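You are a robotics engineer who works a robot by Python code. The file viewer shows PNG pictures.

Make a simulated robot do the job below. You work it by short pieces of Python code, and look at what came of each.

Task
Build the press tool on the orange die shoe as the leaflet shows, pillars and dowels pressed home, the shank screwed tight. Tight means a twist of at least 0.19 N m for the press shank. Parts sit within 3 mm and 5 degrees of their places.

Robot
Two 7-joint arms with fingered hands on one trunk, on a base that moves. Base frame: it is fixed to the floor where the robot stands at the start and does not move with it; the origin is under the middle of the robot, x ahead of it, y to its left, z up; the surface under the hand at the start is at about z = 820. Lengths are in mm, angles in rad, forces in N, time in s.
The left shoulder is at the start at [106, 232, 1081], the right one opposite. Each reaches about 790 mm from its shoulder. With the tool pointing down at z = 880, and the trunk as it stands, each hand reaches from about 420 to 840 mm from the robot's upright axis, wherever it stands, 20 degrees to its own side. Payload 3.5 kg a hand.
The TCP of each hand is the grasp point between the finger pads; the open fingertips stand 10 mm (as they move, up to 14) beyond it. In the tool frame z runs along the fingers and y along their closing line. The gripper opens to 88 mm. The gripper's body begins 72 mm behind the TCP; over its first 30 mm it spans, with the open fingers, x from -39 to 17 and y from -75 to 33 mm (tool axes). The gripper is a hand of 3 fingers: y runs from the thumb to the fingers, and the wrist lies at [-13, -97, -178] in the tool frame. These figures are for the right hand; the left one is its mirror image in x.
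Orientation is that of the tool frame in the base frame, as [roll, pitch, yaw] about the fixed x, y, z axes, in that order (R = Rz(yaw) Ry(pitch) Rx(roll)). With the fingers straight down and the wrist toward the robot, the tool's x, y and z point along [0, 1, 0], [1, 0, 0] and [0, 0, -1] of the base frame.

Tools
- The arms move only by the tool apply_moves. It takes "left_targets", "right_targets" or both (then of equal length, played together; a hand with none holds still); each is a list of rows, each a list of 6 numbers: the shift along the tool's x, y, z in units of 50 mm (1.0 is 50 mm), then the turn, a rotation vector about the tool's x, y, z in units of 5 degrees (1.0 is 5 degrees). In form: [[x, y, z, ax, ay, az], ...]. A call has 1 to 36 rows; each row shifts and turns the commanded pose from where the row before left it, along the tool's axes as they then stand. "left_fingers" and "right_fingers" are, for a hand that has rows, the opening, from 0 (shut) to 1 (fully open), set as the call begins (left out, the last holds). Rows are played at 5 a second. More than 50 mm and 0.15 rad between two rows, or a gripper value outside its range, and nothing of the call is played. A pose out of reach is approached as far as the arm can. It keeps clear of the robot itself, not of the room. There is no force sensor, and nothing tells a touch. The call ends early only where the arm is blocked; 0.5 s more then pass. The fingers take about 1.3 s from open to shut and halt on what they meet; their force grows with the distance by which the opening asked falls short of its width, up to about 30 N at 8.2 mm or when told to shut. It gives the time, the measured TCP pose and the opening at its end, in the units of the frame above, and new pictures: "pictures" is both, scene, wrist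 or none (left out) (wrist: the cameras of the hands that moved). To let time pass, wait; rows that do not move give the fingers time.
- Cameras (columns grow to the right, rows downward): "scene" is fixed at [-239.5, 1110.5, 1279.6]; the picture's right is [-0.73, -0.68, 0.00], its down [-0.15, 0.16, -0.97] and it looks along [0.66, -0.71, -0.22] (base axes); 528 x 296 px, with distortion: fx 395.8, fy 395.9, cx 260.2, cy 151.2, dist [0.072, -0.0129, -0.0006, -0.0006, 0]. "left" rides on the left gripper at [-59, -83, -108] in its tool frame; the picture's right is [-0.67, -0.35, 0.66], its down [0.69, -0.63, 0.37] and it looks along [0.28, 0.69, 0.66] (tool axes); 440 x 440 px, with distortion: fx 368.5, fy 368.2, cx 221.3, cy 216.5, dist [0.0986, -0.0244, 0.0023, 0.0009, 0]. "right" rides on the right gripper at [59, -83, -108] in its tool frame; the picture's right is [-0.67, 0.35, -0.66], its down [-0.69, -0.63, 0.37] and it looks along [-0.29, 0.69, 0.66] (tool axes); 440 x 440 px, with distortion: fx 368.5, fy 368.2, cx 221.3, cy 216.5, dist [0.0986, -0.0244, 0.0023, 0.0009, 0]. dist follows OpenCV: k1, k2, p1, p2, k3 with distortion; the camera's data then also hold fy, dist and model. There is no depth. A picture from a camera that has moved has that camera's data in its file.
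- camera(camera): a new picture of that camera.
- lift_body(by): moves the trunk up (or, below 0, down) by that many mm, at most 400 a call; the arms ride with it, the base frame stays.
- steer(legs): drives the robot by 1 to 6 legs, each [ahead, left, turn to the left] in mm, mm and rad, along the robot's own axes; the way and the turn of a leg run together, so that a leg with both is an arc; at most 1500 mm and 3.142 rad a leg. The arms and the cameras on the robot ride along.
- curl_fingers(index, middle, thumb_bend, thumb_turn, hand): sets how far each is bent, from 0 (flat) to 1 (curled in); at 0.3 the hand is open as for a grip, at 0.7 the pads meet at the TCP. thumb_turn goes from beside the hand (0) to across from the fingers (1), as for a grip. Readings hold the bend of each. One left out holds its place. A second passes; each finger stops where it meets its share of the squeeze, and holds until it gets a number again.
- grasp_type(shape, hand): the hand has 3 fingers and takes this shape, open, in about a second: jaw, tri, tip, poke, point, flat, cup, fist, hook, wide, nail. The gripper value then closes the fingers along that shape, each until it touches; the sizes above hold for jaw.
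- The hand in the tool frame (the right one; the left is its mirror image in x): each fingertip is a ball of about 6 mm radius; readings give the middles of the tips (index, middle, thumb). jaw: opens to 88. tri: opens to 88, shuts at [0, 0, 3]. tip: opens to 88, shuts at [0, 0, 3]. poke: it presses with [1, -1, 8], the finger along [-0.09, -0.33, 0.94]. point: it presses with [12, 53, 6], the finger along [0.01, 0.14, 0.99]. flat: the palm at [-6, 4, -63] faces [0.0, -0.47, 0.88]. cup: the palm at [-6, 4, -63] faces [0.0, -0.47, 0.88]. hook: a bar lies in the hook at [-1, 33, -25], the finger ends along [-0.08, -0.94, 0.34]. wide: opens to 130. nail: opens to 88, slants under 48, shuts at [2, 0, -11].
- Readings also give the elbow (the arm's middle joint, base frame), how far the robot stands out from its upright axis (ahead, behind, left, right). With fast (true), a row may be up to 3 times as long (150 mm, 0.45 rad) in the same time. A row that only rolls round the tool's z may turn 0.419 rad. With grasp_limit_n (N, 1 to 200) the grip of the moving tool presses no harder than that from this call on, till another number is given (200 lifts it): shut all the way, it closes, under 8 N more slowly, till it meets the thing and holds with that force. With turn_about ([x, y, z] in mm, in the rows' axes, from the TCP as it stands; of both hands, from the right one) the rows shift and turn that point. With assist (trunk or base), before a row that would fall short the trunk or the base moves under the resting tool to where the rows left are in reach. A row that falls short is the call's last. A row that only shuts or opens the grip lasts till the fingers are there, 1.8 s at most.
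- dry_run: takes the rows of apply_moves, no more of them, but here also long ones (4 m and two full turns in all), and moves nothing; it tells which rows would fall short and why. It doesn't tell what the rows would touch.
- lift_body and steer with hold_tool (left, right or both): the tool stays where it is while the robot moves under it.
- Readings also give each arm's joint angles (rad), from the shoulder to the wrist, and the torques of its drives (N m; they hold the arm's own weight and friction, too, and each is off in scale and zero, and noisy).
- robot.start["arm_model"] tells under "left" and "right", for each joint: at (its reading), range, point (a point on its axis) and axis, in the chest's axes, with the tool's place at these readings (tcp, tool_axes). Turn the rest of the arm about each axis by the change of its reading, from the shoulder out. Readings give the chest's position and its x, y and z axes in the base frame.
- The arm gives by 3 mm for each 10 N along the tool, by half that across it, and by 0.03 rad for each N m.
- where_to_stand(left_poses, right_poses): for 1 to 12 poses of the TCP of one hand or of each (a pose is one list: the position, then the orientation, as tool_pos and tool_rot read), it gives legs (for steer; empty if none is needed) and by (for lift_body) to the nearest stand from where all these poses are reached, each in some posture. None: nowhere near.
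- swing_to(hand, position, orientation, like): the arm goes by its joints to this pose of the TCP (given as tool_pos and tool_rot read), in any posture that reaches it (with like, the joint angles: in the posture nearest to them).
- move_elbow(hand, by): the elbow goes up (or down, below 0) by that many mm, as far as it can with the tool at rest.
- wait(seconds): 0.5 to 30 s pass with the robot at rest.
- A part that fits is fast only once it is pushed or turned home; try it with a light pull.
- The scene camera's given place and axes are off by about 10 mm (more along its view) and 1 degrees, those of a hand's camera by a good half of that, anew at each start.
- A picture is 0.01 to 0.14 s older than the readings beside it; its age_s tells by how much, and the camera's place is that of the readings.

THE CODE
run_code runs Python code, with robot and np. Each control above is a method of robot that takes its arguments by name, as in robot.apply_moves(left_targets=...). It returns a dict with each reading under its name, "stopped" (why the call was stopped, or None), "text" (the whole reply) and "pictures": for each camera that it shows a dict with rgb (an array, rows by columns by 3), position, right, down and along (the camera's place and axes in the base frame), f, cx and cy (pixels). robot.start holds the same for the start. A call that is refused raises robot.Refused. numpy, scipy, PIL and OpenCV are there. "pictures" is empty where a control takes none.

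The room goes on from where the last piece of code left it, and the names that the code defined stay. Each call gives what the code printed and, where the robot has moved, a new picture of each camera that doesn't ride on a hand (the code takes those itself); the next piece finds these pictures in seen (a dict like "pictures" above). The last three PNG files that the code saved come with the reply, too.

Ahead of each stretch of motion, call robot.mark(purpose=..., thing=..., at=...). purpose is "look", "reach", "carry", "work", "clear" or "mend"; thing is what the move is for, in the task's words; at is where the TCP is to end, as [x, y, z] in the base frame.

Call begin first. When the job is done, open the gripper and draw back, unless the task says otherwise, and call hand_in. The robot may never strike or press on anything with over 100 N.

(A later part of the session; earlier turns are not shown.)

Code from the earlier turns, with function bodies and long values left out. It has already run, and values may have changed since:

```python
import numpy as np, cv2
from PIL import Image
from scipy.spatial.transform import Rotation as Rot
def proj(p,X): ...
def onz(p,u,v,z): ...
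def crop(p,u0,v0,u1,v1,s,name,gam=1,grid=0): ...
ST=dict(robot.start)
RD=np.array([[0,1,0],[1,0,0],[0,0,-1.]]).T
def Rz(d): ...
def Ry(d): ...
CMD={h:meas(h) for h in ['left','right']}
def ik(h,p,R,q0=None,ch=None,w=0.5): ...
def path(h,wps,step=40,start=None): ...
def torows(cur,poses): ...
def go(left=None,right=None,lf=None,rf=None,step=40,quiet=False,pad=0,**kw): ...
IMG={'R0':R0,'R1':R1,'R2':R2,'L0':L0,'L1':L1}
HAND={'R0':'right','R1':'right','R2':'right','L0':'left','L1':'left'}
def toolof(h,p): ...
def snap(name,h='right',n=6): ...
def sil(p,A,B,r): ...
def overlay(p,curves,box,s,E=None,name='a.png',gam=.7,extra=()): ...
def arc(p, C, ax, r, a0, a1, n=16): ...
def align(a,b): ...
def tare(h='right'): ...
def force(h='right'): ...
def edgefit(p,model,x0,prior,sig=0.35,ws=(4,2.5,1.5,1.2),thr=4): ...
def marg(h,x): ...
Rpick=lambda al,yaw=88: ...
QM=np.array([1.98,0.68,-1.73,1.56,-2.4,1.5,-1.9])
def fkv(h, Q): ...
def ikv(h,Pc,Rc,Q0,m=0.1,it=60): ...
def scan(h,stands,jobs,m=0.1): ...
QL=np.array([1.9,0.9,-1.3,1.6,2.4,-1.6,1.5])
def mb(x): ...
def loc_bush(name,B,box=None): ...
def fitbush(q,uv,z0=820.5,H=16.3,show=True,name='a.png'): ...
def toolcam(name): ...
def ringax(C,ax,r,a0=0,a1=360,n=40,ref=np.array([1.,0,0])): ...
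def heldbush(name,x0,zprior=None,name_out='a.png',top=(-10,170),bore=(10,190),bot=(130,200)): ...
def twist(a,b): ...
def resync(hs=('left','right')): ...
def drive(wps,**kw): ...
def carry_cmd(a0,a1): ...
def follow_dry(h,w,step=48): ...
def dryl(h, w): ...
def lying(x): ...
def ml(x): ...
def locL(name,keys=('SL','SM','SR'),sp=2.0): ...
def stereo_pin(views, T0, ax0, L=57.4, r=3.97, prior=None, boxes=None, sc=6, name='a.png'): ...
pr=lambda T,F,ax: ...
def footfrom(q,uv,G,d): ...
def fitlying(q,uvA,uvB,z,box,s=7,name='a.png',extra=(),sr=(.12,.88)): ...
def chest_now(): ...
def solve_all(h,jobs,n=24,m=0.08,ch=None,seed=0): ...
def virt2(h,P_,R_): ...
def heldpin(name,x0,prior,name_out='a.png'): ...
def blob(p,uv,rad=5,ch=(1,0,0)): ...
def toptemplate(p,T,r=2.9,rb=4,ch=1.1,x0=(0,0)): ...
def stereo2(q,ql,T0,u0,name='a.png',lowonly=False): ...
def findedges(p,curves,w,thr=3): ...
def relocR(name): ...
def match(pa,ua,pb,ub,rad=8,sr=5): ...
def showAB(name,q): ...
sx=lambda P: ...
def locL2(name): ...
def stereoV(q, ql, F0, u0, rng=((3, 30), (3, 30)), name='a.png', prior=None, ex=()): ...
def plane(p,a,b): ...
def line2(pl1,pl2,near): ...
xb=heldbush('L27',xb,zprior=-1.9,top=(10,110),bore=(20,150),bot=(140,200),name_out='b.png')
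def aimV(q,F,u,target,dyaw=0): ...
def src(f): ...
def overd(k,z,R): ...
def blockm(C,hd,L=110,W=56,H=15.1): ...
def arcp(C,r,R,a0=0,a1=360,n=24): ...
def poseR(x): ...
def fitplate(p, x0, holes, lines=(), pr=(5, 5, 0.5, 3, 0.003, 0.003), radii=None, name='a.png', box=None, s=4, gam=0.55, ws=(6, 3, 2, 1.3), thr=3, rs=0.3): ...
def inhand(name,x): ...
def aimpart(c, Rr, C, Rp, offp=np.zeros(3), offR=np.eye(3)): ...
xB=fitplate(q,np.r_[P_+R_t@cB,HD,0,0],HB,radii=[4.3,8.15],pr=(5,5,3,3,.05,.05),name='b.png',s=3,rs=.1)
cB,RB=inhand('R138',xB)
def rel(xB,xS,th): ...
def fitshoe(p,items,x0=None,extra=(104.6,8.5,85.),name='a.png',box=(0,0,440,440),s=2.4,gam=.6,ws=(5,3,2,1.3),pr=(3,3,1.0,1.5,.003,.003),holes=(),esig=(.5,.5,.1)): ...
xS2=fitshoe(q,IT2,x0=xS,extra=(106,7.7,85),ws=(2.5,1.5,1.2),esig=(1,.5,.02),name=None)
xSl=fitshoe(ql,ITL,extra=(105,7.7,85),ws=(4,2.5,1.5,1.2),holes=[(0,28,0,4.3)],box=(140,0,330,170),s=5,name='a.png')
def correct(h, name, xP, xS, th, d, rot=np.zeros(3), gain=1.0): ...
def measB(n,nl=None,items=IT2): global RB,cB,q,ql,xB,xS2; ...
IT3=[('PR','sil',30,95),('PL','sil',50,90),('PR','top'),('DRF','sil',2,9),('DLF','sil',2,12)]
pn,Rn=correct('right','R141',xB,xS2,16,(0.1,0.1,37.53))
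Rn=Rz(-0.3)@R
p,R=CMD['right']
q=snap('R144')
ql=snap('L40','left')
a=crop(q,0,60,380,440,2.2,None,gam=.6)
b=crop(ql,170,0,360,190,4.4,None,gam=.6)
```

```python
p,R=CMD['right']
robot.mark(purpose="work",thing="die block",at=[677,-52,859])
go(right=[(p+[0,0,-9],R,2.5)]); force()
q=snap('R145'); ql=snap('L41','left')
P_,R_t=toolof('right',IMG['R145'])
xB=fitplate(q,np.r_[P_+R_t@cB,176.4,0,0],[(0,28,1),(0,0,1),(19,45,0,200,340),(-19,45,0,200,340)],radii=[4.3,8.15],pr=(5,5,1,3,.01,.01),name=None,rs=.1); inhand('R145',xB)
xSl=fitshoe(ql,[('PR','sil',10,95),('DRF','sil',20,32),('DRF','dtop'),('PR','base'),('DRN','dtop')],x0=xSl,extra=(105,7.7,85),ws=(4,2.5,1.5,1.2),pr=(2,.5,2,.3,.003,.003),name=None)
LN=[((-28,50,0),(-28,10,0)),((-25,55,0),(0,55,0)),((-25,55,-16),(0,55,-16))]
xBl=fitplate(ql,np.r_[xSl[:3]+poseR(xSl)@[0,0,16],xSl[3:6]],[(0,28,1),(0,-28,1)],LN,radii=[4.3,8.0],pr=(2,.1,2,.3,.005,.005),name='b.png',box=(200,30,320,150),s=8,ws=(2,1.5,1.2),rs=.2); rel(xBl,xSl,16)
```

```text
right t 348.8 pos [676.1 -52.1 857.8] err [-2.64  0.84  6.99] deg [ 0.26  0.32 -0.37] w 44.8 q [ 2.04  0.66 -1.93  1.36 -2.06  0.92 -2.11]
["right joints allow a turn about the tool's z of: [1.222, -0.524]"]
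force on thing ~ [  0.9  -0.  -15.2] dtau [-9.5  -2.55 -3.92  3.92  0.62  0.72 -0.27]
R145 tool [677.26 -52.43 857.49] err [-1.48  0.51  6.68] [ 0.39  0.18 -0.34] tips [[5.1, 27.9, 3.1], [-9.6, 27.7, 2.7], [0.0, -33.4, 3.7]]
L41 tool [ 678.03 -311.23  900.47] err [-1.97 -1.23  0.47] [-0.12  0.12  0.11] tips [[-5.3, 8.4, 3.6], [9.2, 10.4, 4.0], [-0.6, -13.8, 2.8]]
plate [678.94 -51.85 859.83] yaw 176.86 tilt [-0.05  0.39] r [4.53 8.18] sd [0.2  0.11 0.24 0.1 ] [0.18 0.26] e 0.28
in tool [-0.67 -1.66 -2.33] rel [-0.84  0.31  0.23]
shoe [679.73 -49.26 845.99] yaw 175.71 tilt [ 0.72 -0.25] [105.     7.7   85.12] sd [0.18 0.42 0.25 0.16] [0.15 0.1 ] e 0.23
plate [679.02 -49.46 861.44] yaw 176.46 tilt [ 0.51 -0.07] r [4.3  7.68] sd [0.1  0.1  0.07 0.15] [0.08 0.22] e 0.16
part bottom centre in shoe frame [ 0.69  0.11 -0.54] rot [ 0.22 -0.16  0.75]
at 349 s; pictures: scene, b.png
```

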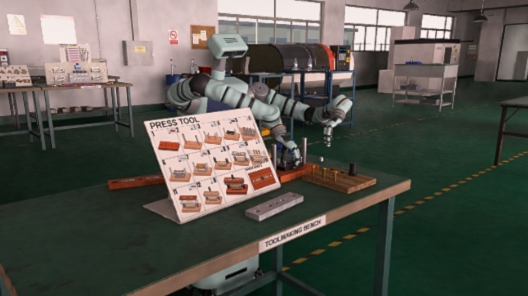

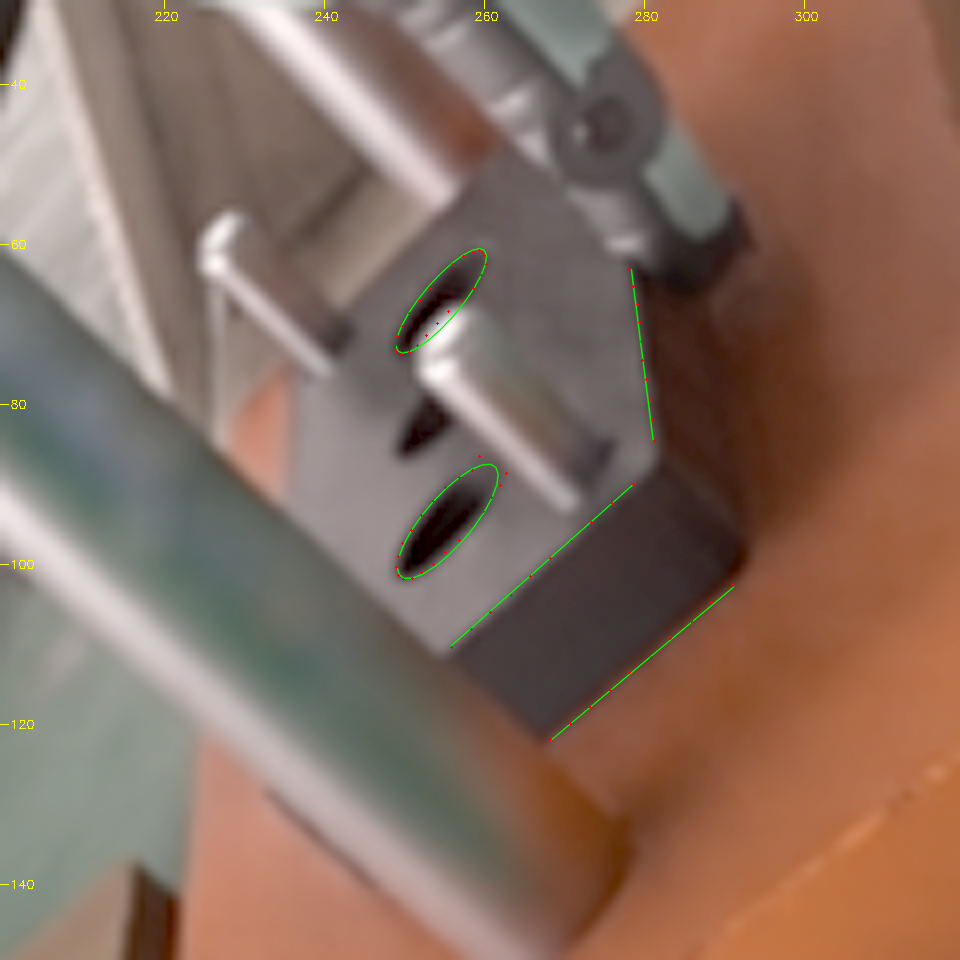

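```python
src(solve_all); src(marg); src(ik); print(QM,QL)
p,R=CMD['right']
for yaw in (110,125,140,155,170,185,200,215):
    Rk=Rz(yaw)@RD
    w=[(p+[0,0,60],R),((850,-20,930),Rz((176+yaw)/2)@RD),((992,88,880),Rk),((992,88,835),Rk)]
    print(yaw,follow_dry('right',w))
p,R=CMD['left']
for yaw in (165,176,190):
    Rk=Rz(yaw)@RD
    w=[((760,-230,960),Rz(140)@Ry(-8)@RD),((760,-50,930),Rk),((680.8,-22,900),Rk),((680.8,-22,868),Rk)]
    print('L',yaw,follow_dry('left',w))
```

```text
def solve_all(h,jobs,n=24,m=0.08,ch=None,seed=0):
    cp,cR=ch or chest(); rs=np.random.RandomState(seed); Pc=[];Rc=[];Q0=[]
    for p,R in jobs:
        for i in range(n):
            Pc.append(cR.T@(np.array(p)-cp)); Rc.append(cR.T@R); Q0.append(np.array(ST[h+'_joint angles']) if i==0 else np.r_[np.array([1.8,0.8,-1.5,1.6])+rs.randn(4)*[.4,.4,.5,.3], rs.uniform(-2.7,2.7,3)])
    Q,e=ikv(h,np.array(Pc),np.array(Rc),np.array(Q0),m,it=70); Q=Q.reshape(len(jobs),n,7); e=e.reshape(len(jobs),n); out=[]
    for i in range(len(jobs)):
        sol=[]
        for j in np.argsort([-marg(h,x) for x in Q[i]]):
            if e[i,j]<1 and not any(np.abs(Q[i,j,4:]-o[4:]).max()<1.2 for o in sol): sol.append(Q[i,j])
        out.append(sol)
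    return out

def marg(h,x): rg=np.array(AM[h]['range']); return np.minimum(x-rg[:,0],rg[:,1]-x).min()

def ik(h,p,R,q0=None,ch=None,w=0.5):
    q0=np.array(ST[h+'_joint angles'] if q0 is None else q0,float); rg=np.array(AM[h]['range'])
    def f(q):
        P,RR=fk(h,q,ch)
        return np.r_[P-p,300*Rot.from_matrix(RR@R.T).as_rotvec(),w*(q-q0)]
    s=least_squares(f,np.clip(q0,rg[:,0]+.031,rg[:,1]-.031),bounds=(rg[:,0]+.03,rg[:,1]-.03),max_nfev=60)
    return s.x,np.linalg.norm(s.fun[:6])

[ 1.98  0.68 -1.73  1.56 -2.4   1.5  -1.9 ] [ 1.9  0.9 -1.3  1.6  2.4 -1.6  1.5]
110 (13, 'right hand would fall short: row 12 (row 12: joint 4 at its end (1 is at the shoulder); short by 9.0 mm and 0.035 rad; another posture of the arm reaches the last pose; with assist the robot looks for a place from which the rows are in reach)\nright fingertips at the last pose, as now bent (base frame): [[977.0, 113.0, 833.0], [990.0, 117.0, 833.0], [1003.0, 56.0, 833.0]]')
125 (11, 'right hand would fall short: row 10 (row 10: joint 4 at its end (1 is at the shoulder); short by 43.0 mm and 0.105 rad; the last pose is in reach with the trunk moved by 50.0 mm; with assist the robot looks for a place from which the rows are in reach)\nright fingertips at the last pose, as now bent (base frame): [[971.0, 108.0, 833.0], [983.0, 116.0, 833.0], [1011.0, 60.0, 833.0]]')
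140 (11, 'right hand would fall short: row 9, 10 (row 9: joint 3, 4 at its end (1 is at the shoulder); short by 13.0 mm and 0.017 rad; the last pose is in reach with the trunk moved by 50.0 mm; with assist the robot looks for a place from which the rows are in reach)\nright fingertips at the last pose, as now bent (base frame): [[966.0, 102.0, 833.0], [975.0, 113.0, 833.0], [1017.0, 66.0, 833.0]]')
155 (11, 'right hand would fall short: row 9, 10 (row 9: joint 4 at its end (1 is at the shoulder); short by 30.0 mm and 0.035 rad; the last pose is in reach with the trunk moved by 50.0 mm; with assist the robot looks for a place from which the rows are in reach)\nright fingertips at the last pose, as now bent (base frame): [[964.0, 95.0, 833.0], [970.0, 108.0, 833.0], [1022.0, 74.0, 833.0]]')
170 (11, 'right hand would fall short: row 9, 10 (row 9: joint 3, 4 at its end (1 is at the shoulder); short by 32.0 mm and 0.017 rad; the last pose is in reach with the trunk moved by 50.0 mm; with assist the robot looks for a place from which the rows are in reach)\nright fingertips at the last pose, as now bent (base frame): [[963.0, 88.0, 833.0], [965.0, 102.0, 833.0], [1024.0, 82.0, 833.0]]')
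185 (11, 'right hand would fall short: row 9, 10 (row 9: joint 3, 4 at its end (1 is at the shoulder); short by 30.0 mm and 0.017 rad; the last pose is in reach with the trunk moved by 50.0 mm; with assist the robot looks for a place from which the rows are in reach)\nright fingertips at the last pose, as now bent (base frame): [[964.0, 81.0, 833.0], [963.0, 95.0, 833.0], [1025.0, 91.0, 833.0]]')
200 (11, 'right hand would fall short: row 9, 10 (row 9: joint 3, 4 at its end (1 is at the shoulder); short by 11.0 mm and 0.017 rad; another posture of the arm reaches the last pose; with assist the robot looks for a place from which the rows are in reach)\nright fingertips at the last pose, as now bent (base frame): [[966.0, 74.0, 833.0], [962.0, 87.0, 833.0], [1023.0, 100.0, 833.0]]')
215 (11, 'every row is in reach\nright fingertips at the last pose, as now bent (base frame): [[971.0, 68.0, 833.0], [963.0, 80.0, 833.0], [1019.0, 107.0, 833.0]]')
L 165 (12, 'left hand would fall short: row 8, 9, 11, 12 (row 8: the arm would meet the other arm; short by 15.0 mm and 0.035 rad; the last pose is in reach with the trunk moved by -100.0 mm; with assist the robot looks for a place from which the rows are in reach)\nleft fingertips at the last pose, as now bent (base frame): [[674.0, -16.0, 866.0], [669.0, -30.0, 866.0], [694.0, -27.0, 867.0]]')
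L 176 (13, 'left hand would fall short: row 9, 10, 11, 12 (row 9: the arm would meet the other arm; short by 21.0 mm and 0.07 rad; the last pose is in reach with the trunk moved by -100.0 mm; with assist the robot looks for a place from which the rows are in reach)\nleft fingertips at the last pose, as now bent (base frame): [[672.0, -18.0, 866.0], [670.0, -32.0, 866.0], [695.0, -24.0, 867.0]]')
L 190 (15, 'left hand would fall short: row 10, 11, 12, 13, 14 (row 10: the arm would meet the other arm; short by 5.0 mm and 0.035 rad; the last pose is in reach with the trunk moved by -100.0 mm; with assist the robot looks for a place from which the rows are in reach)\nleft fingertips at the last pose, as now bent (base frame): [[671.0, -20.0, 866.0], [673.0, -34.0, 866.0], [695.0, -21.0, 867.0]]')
at 349 s; pictures: scene
```

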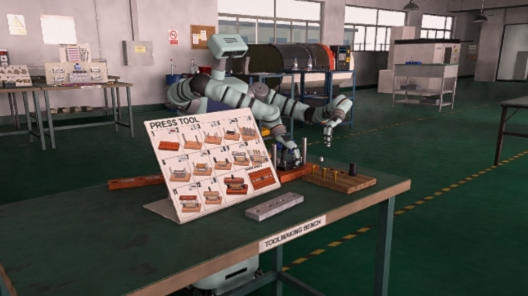

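```python
def dry2(left=None,right=None,step=40):
    ps={h:path(h,w,step) for h,w in [('left',left),('right',right)] if w is not None}
    n=max(len(v) for v in ps.values()); a={}
    for h,v in ps.items():
        v+= [v[-1]]*(n-len(v)); a[h+'_targets']=torows(CMD[h],v)
    return n,robot.dry_run(**a)['text'][:900]
p,R=CMD['right']; pl,Rl=CMD['left']
RLs=Rz(176.2)@RD
for yaw in (218,224):
    Rk=Rz(yaw)@RD
    wr=[(p+[0,0,5],R,5),(p+[0,0,5.5],R),(p+[0,0,55],R,25),((780,-45,925),Rz(182)@RD),((900,10,915),Rz(205)@RD),((992,86,880),Rk),((992,86,835),Rk)]
    wl=[(pl,Rl)]*4+[((740,-270,935),Rz(122)@Ry(-10)@RD),((775,-170,935),Rz(150)@Ry(-4)@RD),((755,-60,925),Rz(170)@RD),((700,-25,915),RLs),((682,-22,895),RLs)]
    print(dry2(wl,wr))
```

```text
(17, 'every row is in reach\nleft fingertips at the last pose, as now bent (base frame): [[673.0, -18.0, 893.0], [671.0, -32.0, 893.0], [696.0, -24.0, 894.0]]\nright fingertips at the last pose, as now bent (base frame): [[972.0, 65.0, 833.0], [964.0, 76.0, 833.0], [1018.0, 107.0, 833.0]]')
(17, 'right hand would fall short: row 15 (row 15: joint 3, 4, 7 at its end (1 is at the shoulder); short by 18.0 mm and 0.052 rad; another posture of the arm reaches the last pose; with assist the robot looks for a place from which the rows are in reach)\nleft fingertips at the last pose, as now bent (base frame): [[673.0, -18.0, 893.0], [671.0, -32.0, 893.0], [696.0, -24.0, 894.0]]\nright fingertips at the last pose, as now bent (base frame): [[974.0, 63.0, 833.0], [965.0, 73.0, 833.0], [1016.0, 110.0, 833.0]]')
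at 349 s; pictures: scene
```

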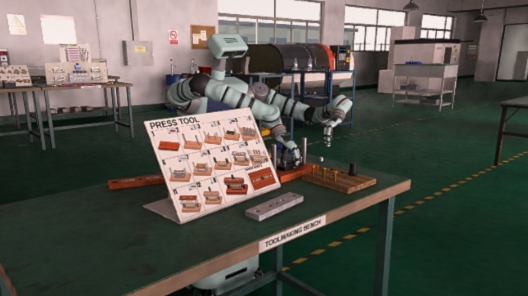

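```python
p,R=CMD['right']; pl,Rl=CMD['left']
robot.mark(purpose="clear",thing="die block",at=[678,-52,910])
go(right=[(p+[0,0,5],R,5)],quiet=True)
go(right=[(p+[0,0,5],R),(p+[0,0,6],R),(p+[0,0,58],R,26)],rf=0.8,quiet=True)
robot.mark(purpose="carry",thing="bush",at=[679,-51,869])
Rk=Rz(216)@RD
wr=[((780,-45,925),Rz(182)@RD),((900,10,915),Rz(204)@RD),((985,80,885),Rk),((992,86,866),Rk,20)]
wl=[((740,-270,935),Rz(122)@Ry(-10)@RD),((775,-170,935),Rz(150)@Ry(-4)@RD),((755,-70,925),Rz(170)@RD),((700,-52,912),RLs),((679,-52,890),RLs,18)]
print(dry2(wl,wr))
go(left=wl,right=wr,rf=0.45)
q=snap('R146'); ql=snap('L42','left')
a=crop(q,0,0,440,440,2,None,gam=.6); b=crop(ql,0,0,440,440,2,None,gam=.6)
Image.fromarray(np.hstack([a,b])).save('a.png')
```

```text
["right joints allow a turn about the tool's z of: [1.222, -0.524]"]
["right joints allow a turn about the tool's z of: [1.396, -0.349]"]
(14, 'every row is in reach\nleft fingertips at the last pose, as now bent (base frame): [[670.0, -48.0, 888.0], [668.0, -62.0, 888.0], [693.0, -54.0, 889.0]]\nright fingertips at the last pose, as now bent (base frame): [[961.0, 58.0, 864.0], [952.0, 70.0, 864.0], [1025.0, 111.0, 864.0]]')
left t 356.6 pos [678.  -54.5 890. ] err [-1.  -2.5  0. ] deg [0.35 0.07 0.06] w 8.7 q [ 1.68  0.28 -1.04  1.04  1.26 -1.71  1.67]
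right t 356.6 pos [990.8  86.5 866.3] err [-1.2  0.5  0.3] deg [ 0.16  0.07 -0.32] w 39.3 q [ 0.42  1.76 -0.3   2.52 -2.03  0.85 -2.98]
["left joints allow a turn about the tool's z of: [1.396, -0.524]", "right joints allow a turn about the tool's z of: [0.0, 0.0]"]
R146 tool [990.37  84.98 866.79] err [-1.63 -1.02  0.79] [ 0.18  0.11 -0.25] tips [[5.1, 25.6, 3.3], [-9.3, 26.6, 4.1], [0.4, -27.3, 3.3]]
L42 tool [676.8  -53.89 890.68] err [-2.2  -1.89  0.68] [0.27 0.02 0.04] tips [[-5.3, 8.4, 3.6], [9.1, 10.5, 2.7], [-0.6, -13.8, 2.8]]
at 357 s; pictures: scene, a.png
```

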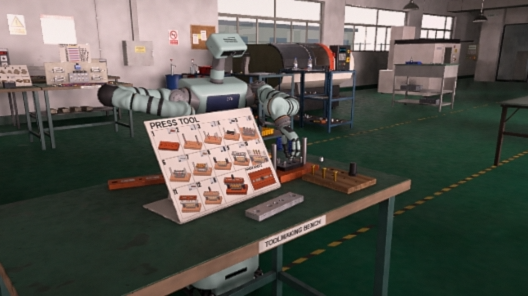

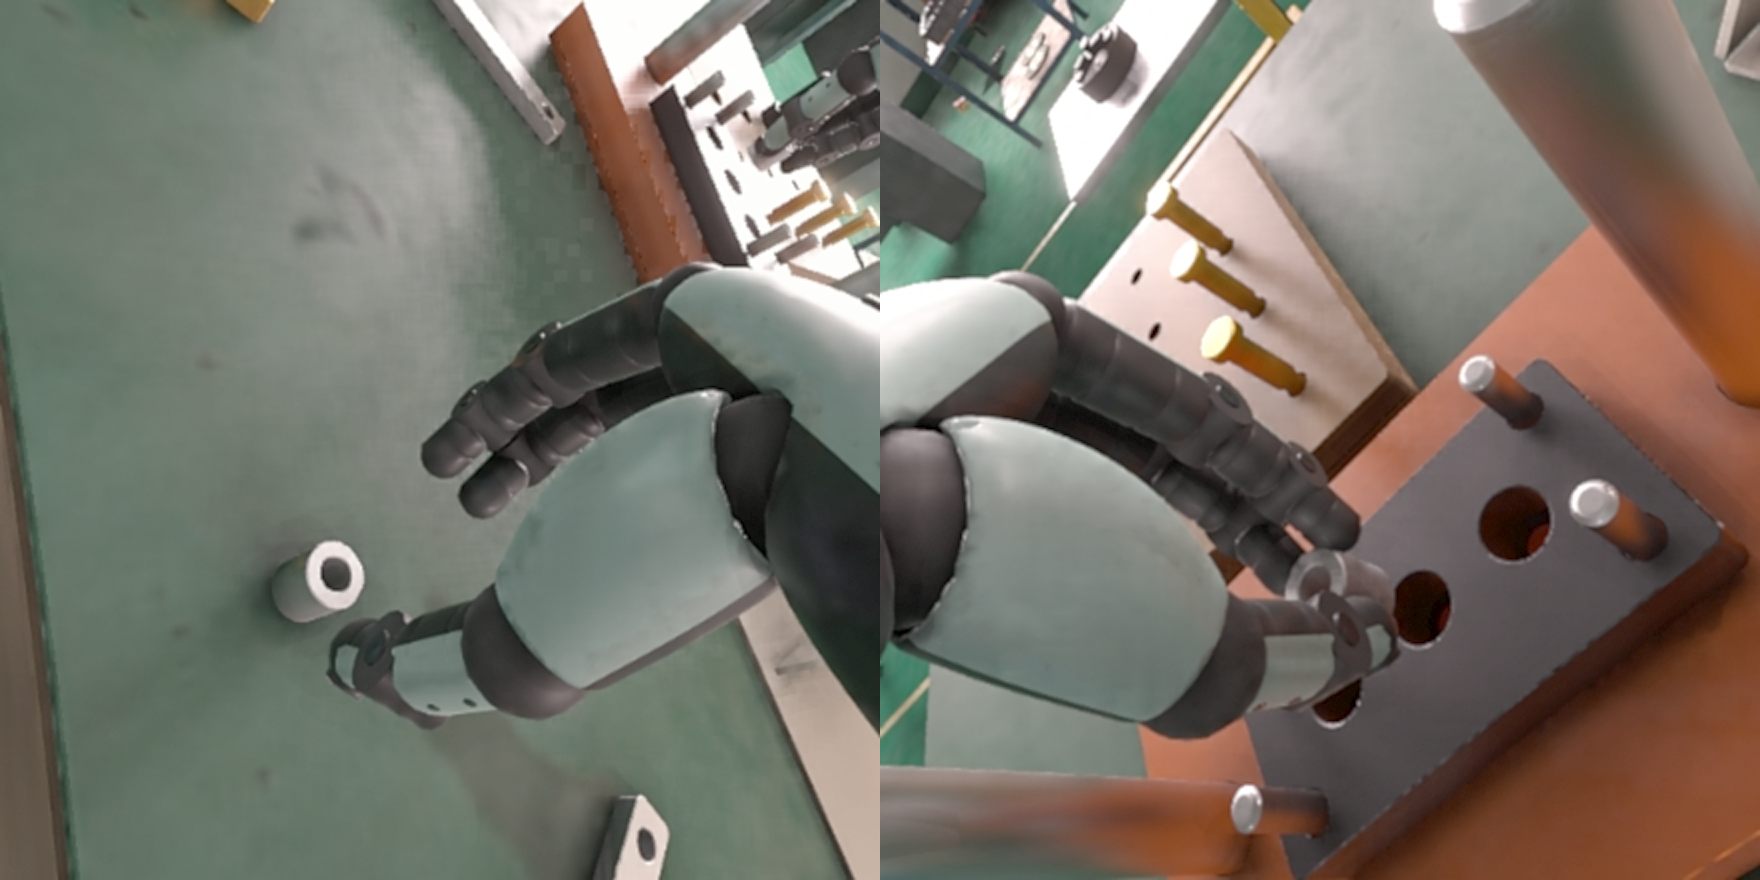

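```python
xb=heldbush('L42',xb,name_out='b.png')
P_,R_t=toolof('left',IMG['L42'])
c0=onz(ql,271,305,860.7)
HBL=[(0,-28,1),(0,0,1,150,390),(0,28,1,170,300)]
def fitblock(p,c0,holes,dow,yaw=176.2,name='a.png',box=None,s=4,ws=(5,3,2,1.3),lines=(),pr=(3,3,1.5,1.5,.003,.003),dh=20.4,gam=.6):
    # pose of the block's top face; dow: (a,b,z0,z1) dowel outlines
    x0=np.r_[c0,yaw,0,0,8.15,dh]
    def m(x):
        R=poseR(x); C=x[:3]; up=R[:,2]; out=[arcp(C+R@[0,h[0],0],x[6],R,*h[1:3],20) for h in holes]
        for a,b,z0,z1 in dow:
            B=C+R@[a,b,0]; out+=[B+o+np.linspace(z0,z1,8)[:,None]*up for o in sil(p,B,B+up*20,4)]+[arc(p,B+up*(x[7]-0.3),up,3.7,130,230,8)]
        return out+[C+np.linspace(np.array(a,float),np.array(b,float),10)@R.T for a,b in lines]
    x,sd,E,e=edgefit(p,m,x0,lambda x:np.r_[(x[:6]-x0[:6])/np.array(pr),(x[6:]-x0[6:])/[.1,.5]],ws=ws,thr=3)
    print('block',x[:3],'yaw %.2f'%x[3],'tilt',np.degrees(x[4:6]),x[6:],'sd',sd[:4].round(2),np.degrees(sd[4:6]).round(2),'e %.2f'%e)
    U=proj(p,np.vstack(m(x)))
    if box is None: box=(max(0,int(U[:,0].min())-15),max(0,int(U[:,1].min())-15),min(440,int(U[:,0].max())+15),min(440,int(U[:,1].max())+15))
    if name: overlay(p,m(x),box,s,E,name=name,gam=gam)
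    return x
DOW=[(19,-45,3,17),(-19,-45,3,17),(-19,45,3,14)]
xK=fitblock(ql,c0,[(-28,0,345),(0,170,400),(28,170,260)],DOW)
def bushrel(name,xb,xK,b):
    P_,R_t=toolof(HAND[name],IMG[name]); ax=np.array([xb[3],xb[4],1.]); ax/=np.linalg.norm(ax); F=P_+R_t@(xb[:3]+16*ax); u=-R_t@ax; Rs=poseR(xK)
    d=Rs.T@(F-xK[:3])-[0,b,0]; print('bush foot rel hole',d,'axis',np.degrees(Rs.T@u)[:2]); return F,u,d
F,u,d=bushrel('L42',xb,xK,0)
```

```text
held bush top(tool) [ 1.74 -1.7  -1.67] tilt [0.88 3.55] sd [0.31 0.45 0.52 0.01 0.01] 0.23
block [677.89 -51.78 861.52] yaw 176.86 tilt [0.09 0.17] [ 8.15 20.62] sd [0.07 0.04 0.11 0.05] [0.09 0.12] e 0.12
bush foot rel hole [ 0.33  4.07 14.85] axis [-3.41 -0.65]
at 357 s; pictures: b.png, a.png
```

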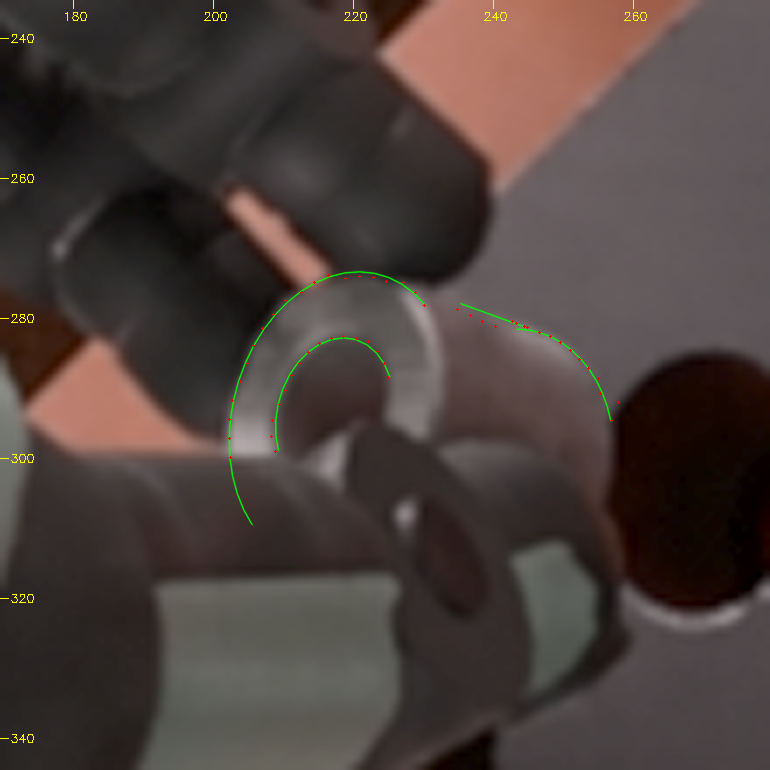

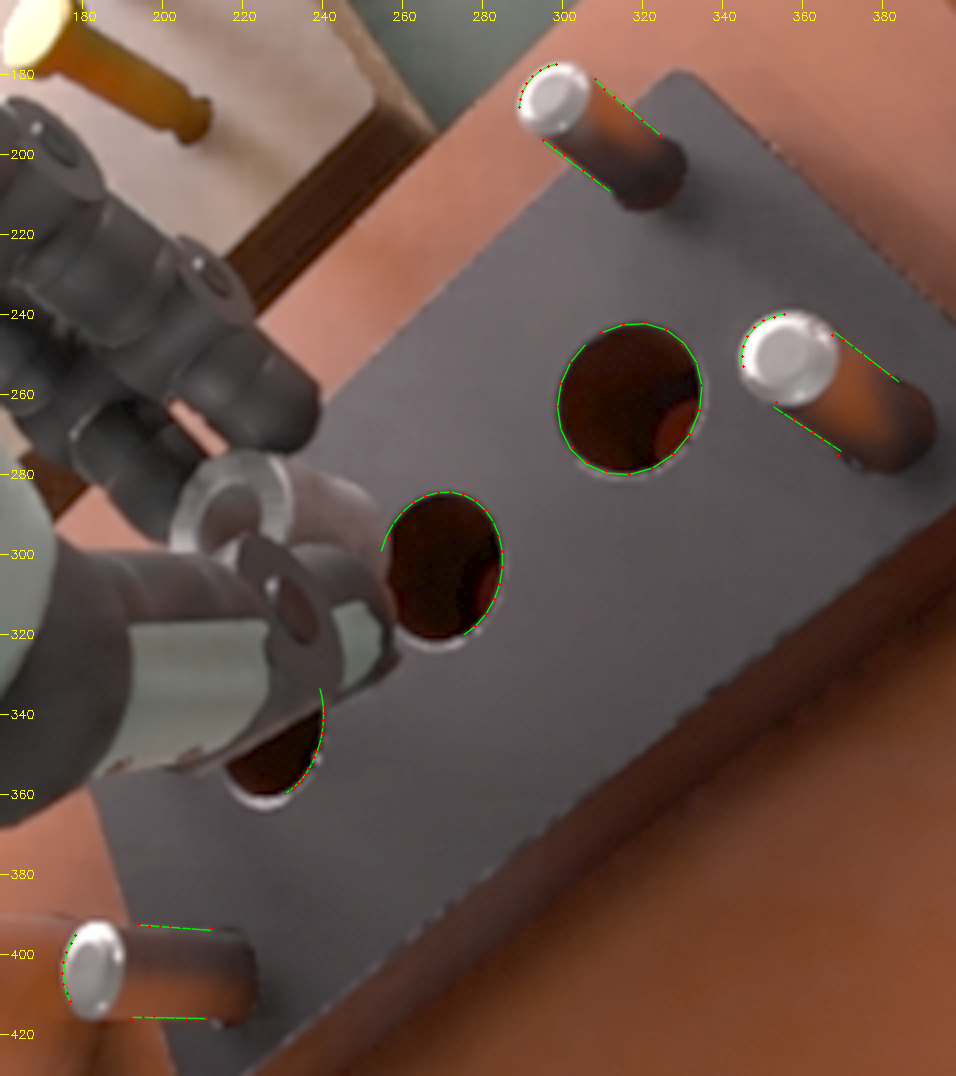

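```python
for zp in (None,-2.5,-1.8,-1.0):
    xb2=heldbush('L42',xb,zprior=zp,top=(-45,140),bore=(-10,185),bot=(130,185),name_out='b.png'); bushrel('L42',xb2,xK,0)
xb2=heldbush('L42',xb,top=(-45,140),bore=(-10,185),bot=(130,185),name_out='b.png')
crop(q,360,40,440,120,10,'a.png',gam=.8,grid=10); print(proj(q,[F,F+16*u]))
```

```text
held bush top(tool) [ 1.94 -1.41 -1.26] tilt [1.07 4.1 ] sd [0.39 0.56 0.64 0.01 0.01] 0.23
bush foot rel hole [ 0.77  4.32 14.45] axis [-3.96 -0.83]
held bush top(tool) [ 1.24 -2.44 -2.47] tilt [1.14 4.  ] sd [0.14 0.19 0.19 0.01 0.01] 0.27
bush foot rel hole [-0.28  3.66 15.67] axis [-3.86 -0.91]
held bush top(tool) [ 1.65 -1.84 -1.77] tilt [1.1  3.97] sd [0.14 0.19 0.19 0.01 0.01] 0.25
bush foot rel hole [ 0.31  4.04 14.96] axis [-3.83 -0.87]
held bush top(tool) [ 2.09 -1.19 -0.99] tilt [1.05 4.16] sd [0.14 0.19 0.19 0.01 0.01] 0.22
bush foot rel hole [ 1.01  4.46 14.18] axis [-4.02 -0.81]
held bush top(tool) [ 1.94 -1.41 -1.26] tilt [1.07 4.1 ] sd [0.39 0.56 0.64 0.01 0.01] 0.23
[[378.41  79.86]
 [393.23  69.94]]
at 357 s; pictures: b.png, a.png
```

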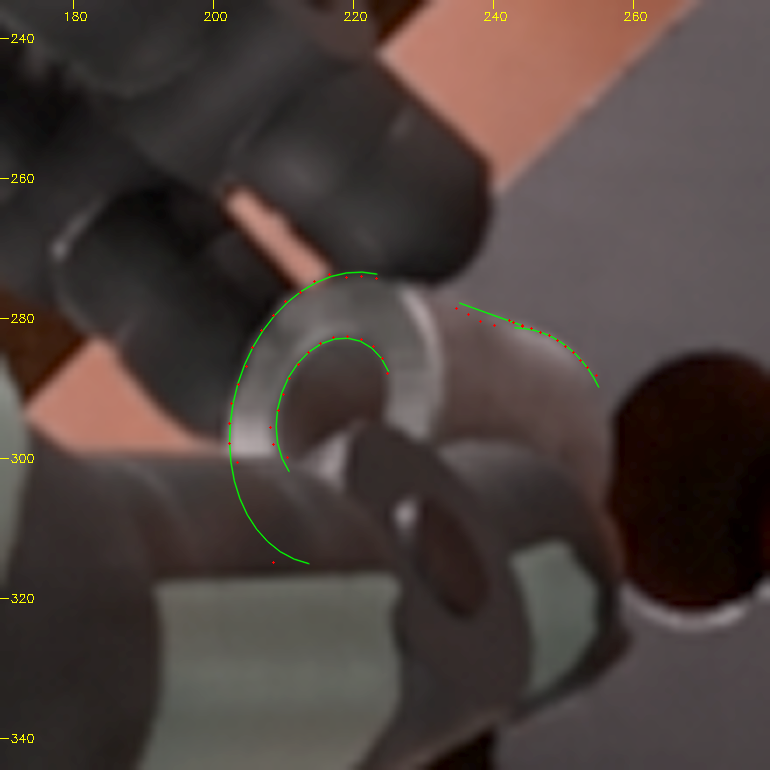

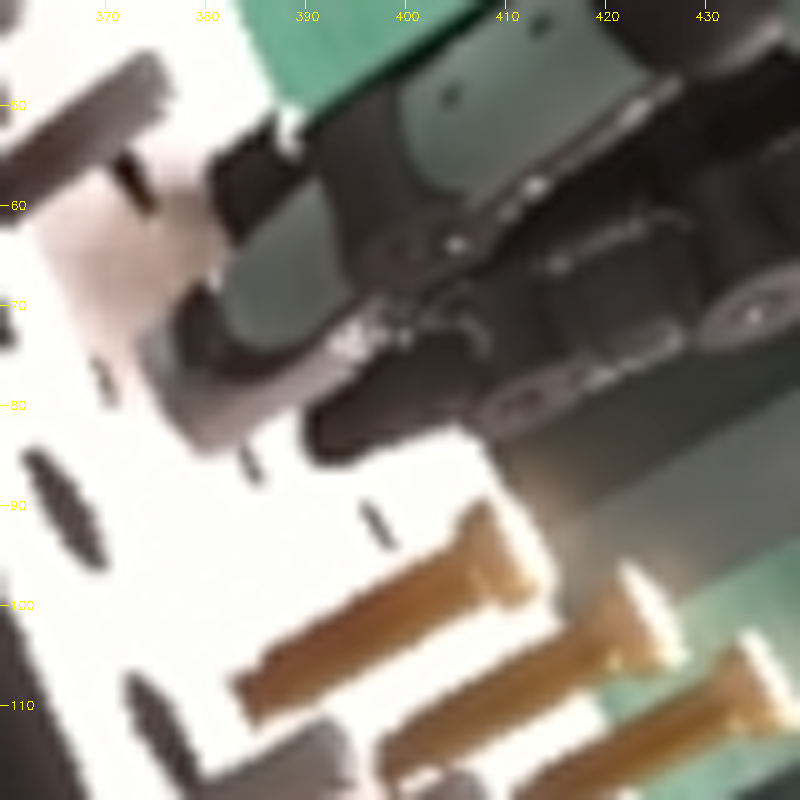

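```python
def aimbush(name,F,u,xK,b,z,dxy=(0,0),g=1.0):
    h=HAND[name]; P_,R_t=toolof(h,IMG[name]); Rs=poseR(xK); dR=Rot.from_rotvec(g*Rot.from_matrix(align(u,Rs[:,2])).as_rotvec()).as_matrix()
    return CMD[h][0]+(xK[:3]+Rs@[dxy[0],b+dxy[1],z]+dR@(P_-F))-P_, dR@CMD[h][1]
xb=xb2; F,u,d=bushrel('L42',xb,xK,0)
pn,Rn=aimbush('L42',F,u,xK,0,3.0,g=0.85)
go(left=[(pn,Rn,6)]); tare('left')
ql=snap('L43','left'); q=snap('R147')
xb=heldbush('L43',xb,zprior=-1.3,top=(-10,140),bore=(-10,185),bot=(130,185),name_out='b.png')
xK=fitblock(ql,xK[:3],[(-28,0,345),(0,215,330)],DOW,yaw=xK[3],name='c.png'); F,u,d=bushrel('L43',xb,xK,0)
crop(q,335,35,415,135,9,'a.png',gam=1.3,grid=10)
```

```text
bush foot rel hole [ 0.77  4.32 14.45] axis [-3.96 -0.83]
left t 358.2 pos [680.3 -49.5 880.9] err [ 1.2  -1.65  2.36] deg [ 0.12  0.05 -0.06] w 8.7 q [ 1.68  0.25 -1.02  0.97  1.29 -1.69  1.62]
["left joints allow a turn about the tool's z of: [1.396, -0.524]"]
L43 tool [679.   -49.03 880.22] err [-0.1  -1.18  1.68] [ 0.06  0.02 -0.06] tips [[-5.3, 8.4, 3.6], [9.1, 10.5, 2.7], [-0.6, -13.8, 2.8]]
R147 tool [990.46  84.95 866.9 ] err [-1.54 -1.05  0.9 ] [ 0.17  0.12 -0.25] tips [[5.1, 25.6, 3.3], [-9.3, 26.6, 4.1], [0.4, -27.3, 3.3]]
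held bush top(tool) [ 2.  -1.4 -1.3] tilt [0.68 3.46] sd [0.14 0.19 0.19 0.01 0.01] 0.25
block [678.25 -52.   861.48] yaw 176.85 tilt [0.05 0.09] [ 8.17 20.53] sd [0.07 0.04 0.12 0.06] [0.09 0.12] e 0.16
bush foot rel hole [-1.85 -1.01  4.09] axis [-0.03  0.08]
at 358 s; pictures: scene, b.png, c.png, a.png
```

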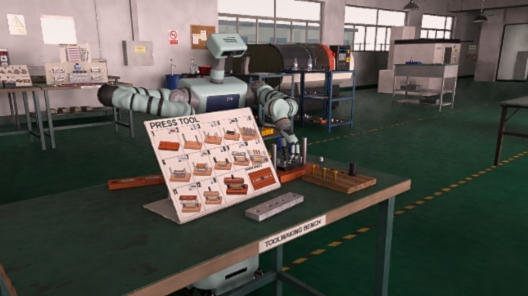

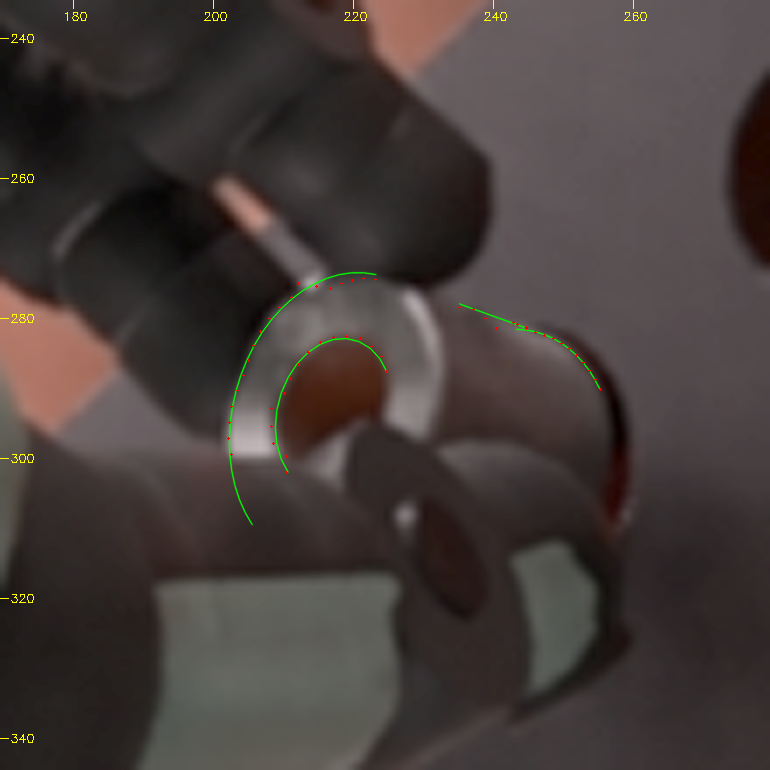

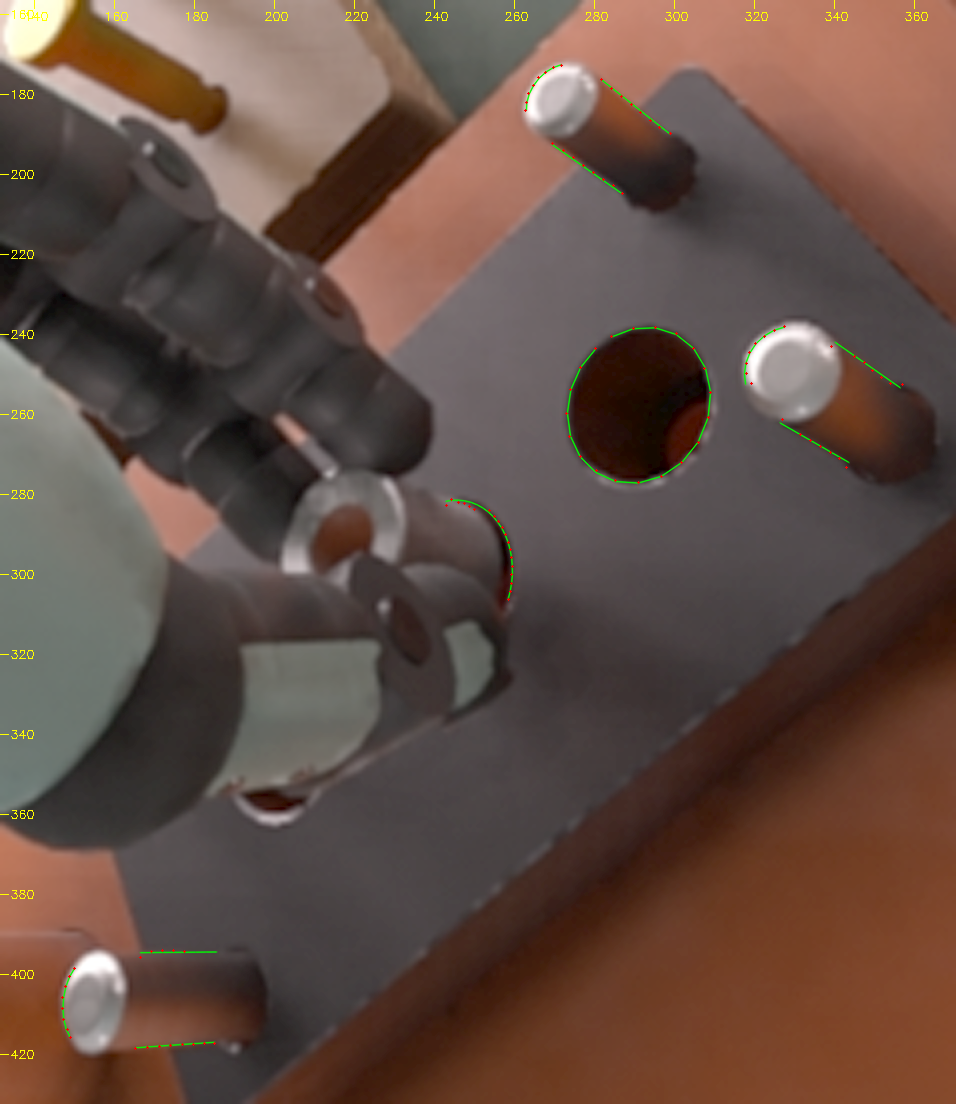

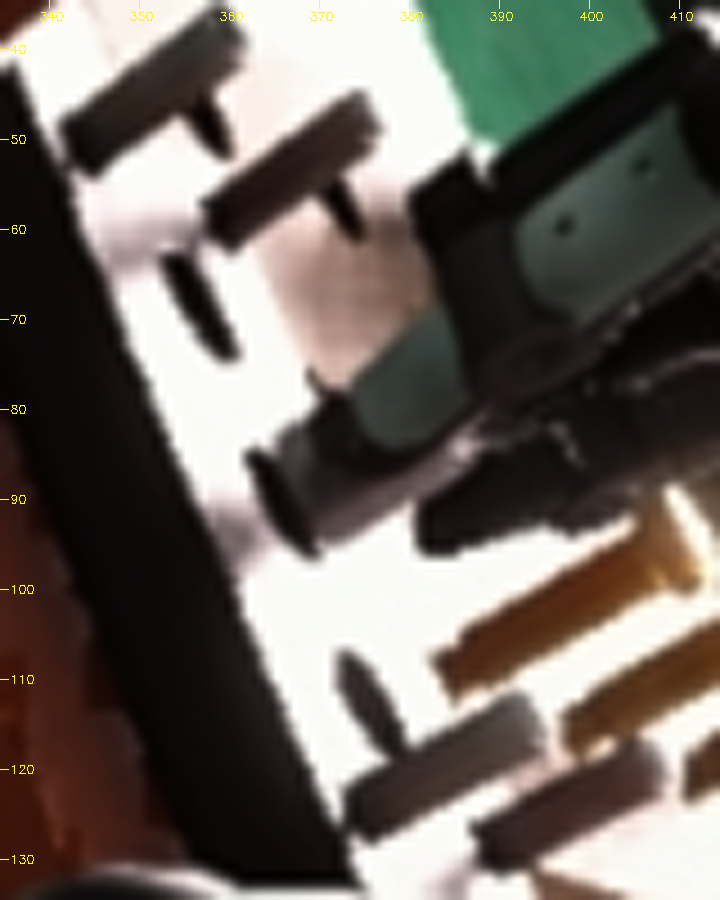

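```python
xKr=fitblock(q,xK[:3],[(28,0,345),(-28,60,300)],[(19,45,3,17),(-19,45,3,17),(-19,-45,3,17),(19,-45,3,17)],yaw=xK[3],name='c.png',box=(335,35,415,135),s=9,ws=(4,2.5,1.5,1.2),pr=(2,3,2,.5,.003,.003),gam=1.2)
def sidecheck(p,xKr,d,b,box,name='a.png',s=14,gam=1.2):
    Rs=poseR(xKr); Fr=xKr[:3]+Rs@(d+[0,b,0]); up=Rs[:,2]
    overlay(p,[arcp(Fr,8,Rs)]+[Fr+o+np.linspace(0,16,3)[:,None]*up for o in sil(p,Fr,Fr+up,8)],box,s,name=name,gam=gam,extra=[arcp(xKr[:3]+Rs@[0,b,0],8.15,Rs)])
sidecheck(q,xKr,d,0,(350,65,400,110))
```

```text
block [677.53 -53.13 861.78] yaw 176.65 tilt [-0.08  0.01] [ 7.93 19.76] sd [0.58 0.2  0.18 0.14] [0.07 0.13] e 0.20
at 358 s; pictures: c.png, a.png
```

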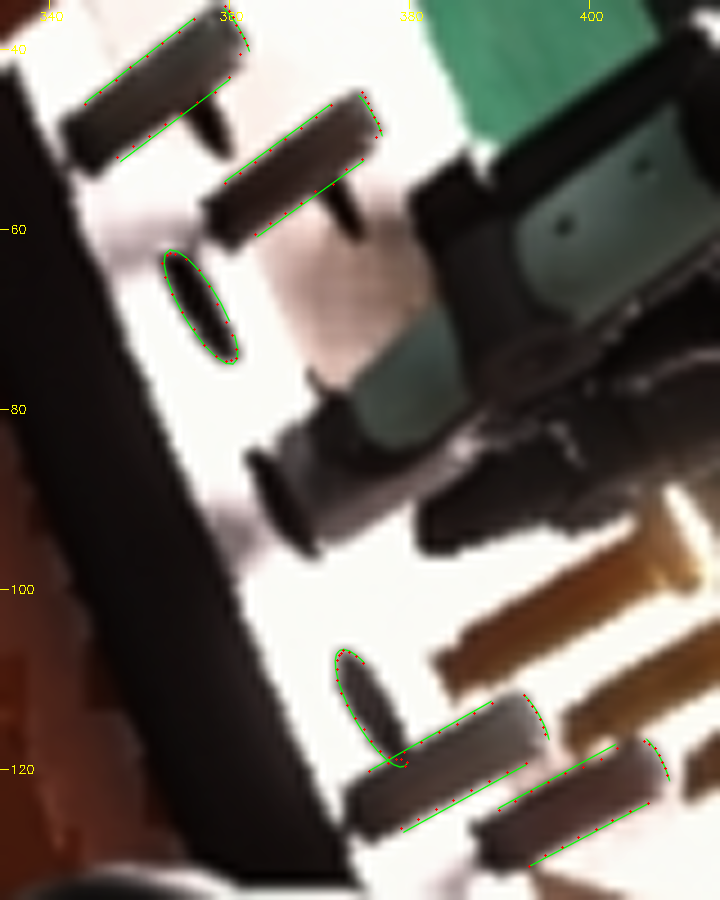

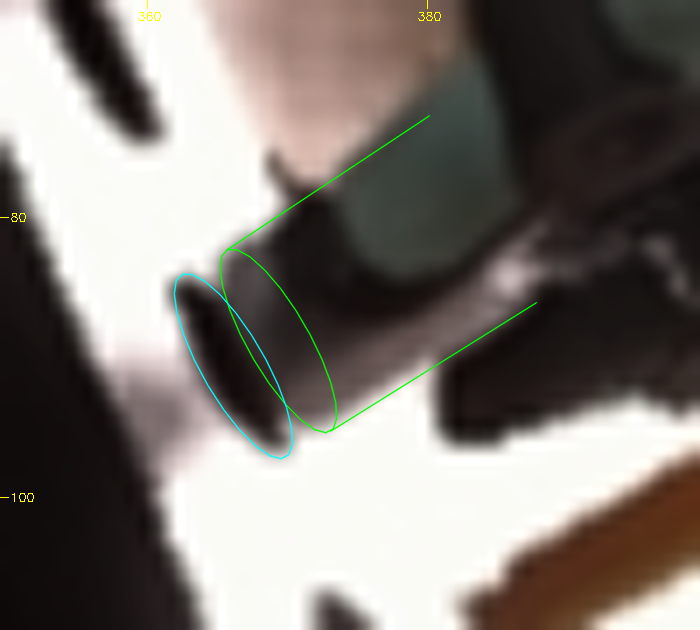

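```python
pn,Rn=aimbush('L43',F,u,xK,0,1.2,dxy=(0.1,0),g=0)
go(left=[(pn,Rn,2)]); force('left')
ql=snap('L44','left'); q=snap('R148')
xK=fitblock(ql,xK[:3],[(-28,0,345)],DOW,yaw=xK[3],name=None); xb=heldbush('L44',xb,zprior=-1.3,top=(-10,140),bore=(-10,185),bot=(130,185),name_out='b.png'); F,u,d=bushrel('L44',xb,xK,0)
sidecheck(q,xKr,d,0,(350,65,400,110))
```

```text
left t 358.9 pos [677.5 -48.5 877.6] err [0.4  0.24 1.95] deg [ 0.12  0.05 -0.06] w 8.7 q [ 1.68  0.25 -1.03  0.95  1.28 -1.67  1.61]
["left joints allow a turn about the tool's z of: [1.396, -0.524]"]
force on thing ~ [-0.5 -0.3  0.4] dtau [ 0.43  0.91 -0.13 -0.19 -0.03  0.04 -0.07]
L44 tool [677.49 -50.29 878.32] err [ 0.39 -1.55  2.67] [ 0.13 -0.07 -0.05] tips [[-5.3, 8.4, 3.6], [9.1, 10.5, 2.7], [-0.6, -13.8, 2.8]]
R148 tool [990.36  84.94 866.9 ] err [-1.64 -1.06  0.9 ] [ 0.16  0.12 -0.25] tips [[5.1, 25.6, 3.3], [-9.3, 26.6, 4.1], [0.4, -27.3, 3.3]]
block [679.03 -52.29 862.12] yaw 176.83 tilt [0.1 0.1] [ 8.17 20.45] sd [0.06 0.04 0.13 0.05] [0.09 0.12] e 0.16
held bush top(tool) [ 2.01 -1.39 -1.3 ] tilt [0.66 3.3 ] sd [0.14 0.19 0.19 0.01 0.01] 0.24
bush foot rel hole [0.33 0.07 1.56] axis [0.24 0.13]
at 359 s; pictures: scene, b.png, a.png
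```

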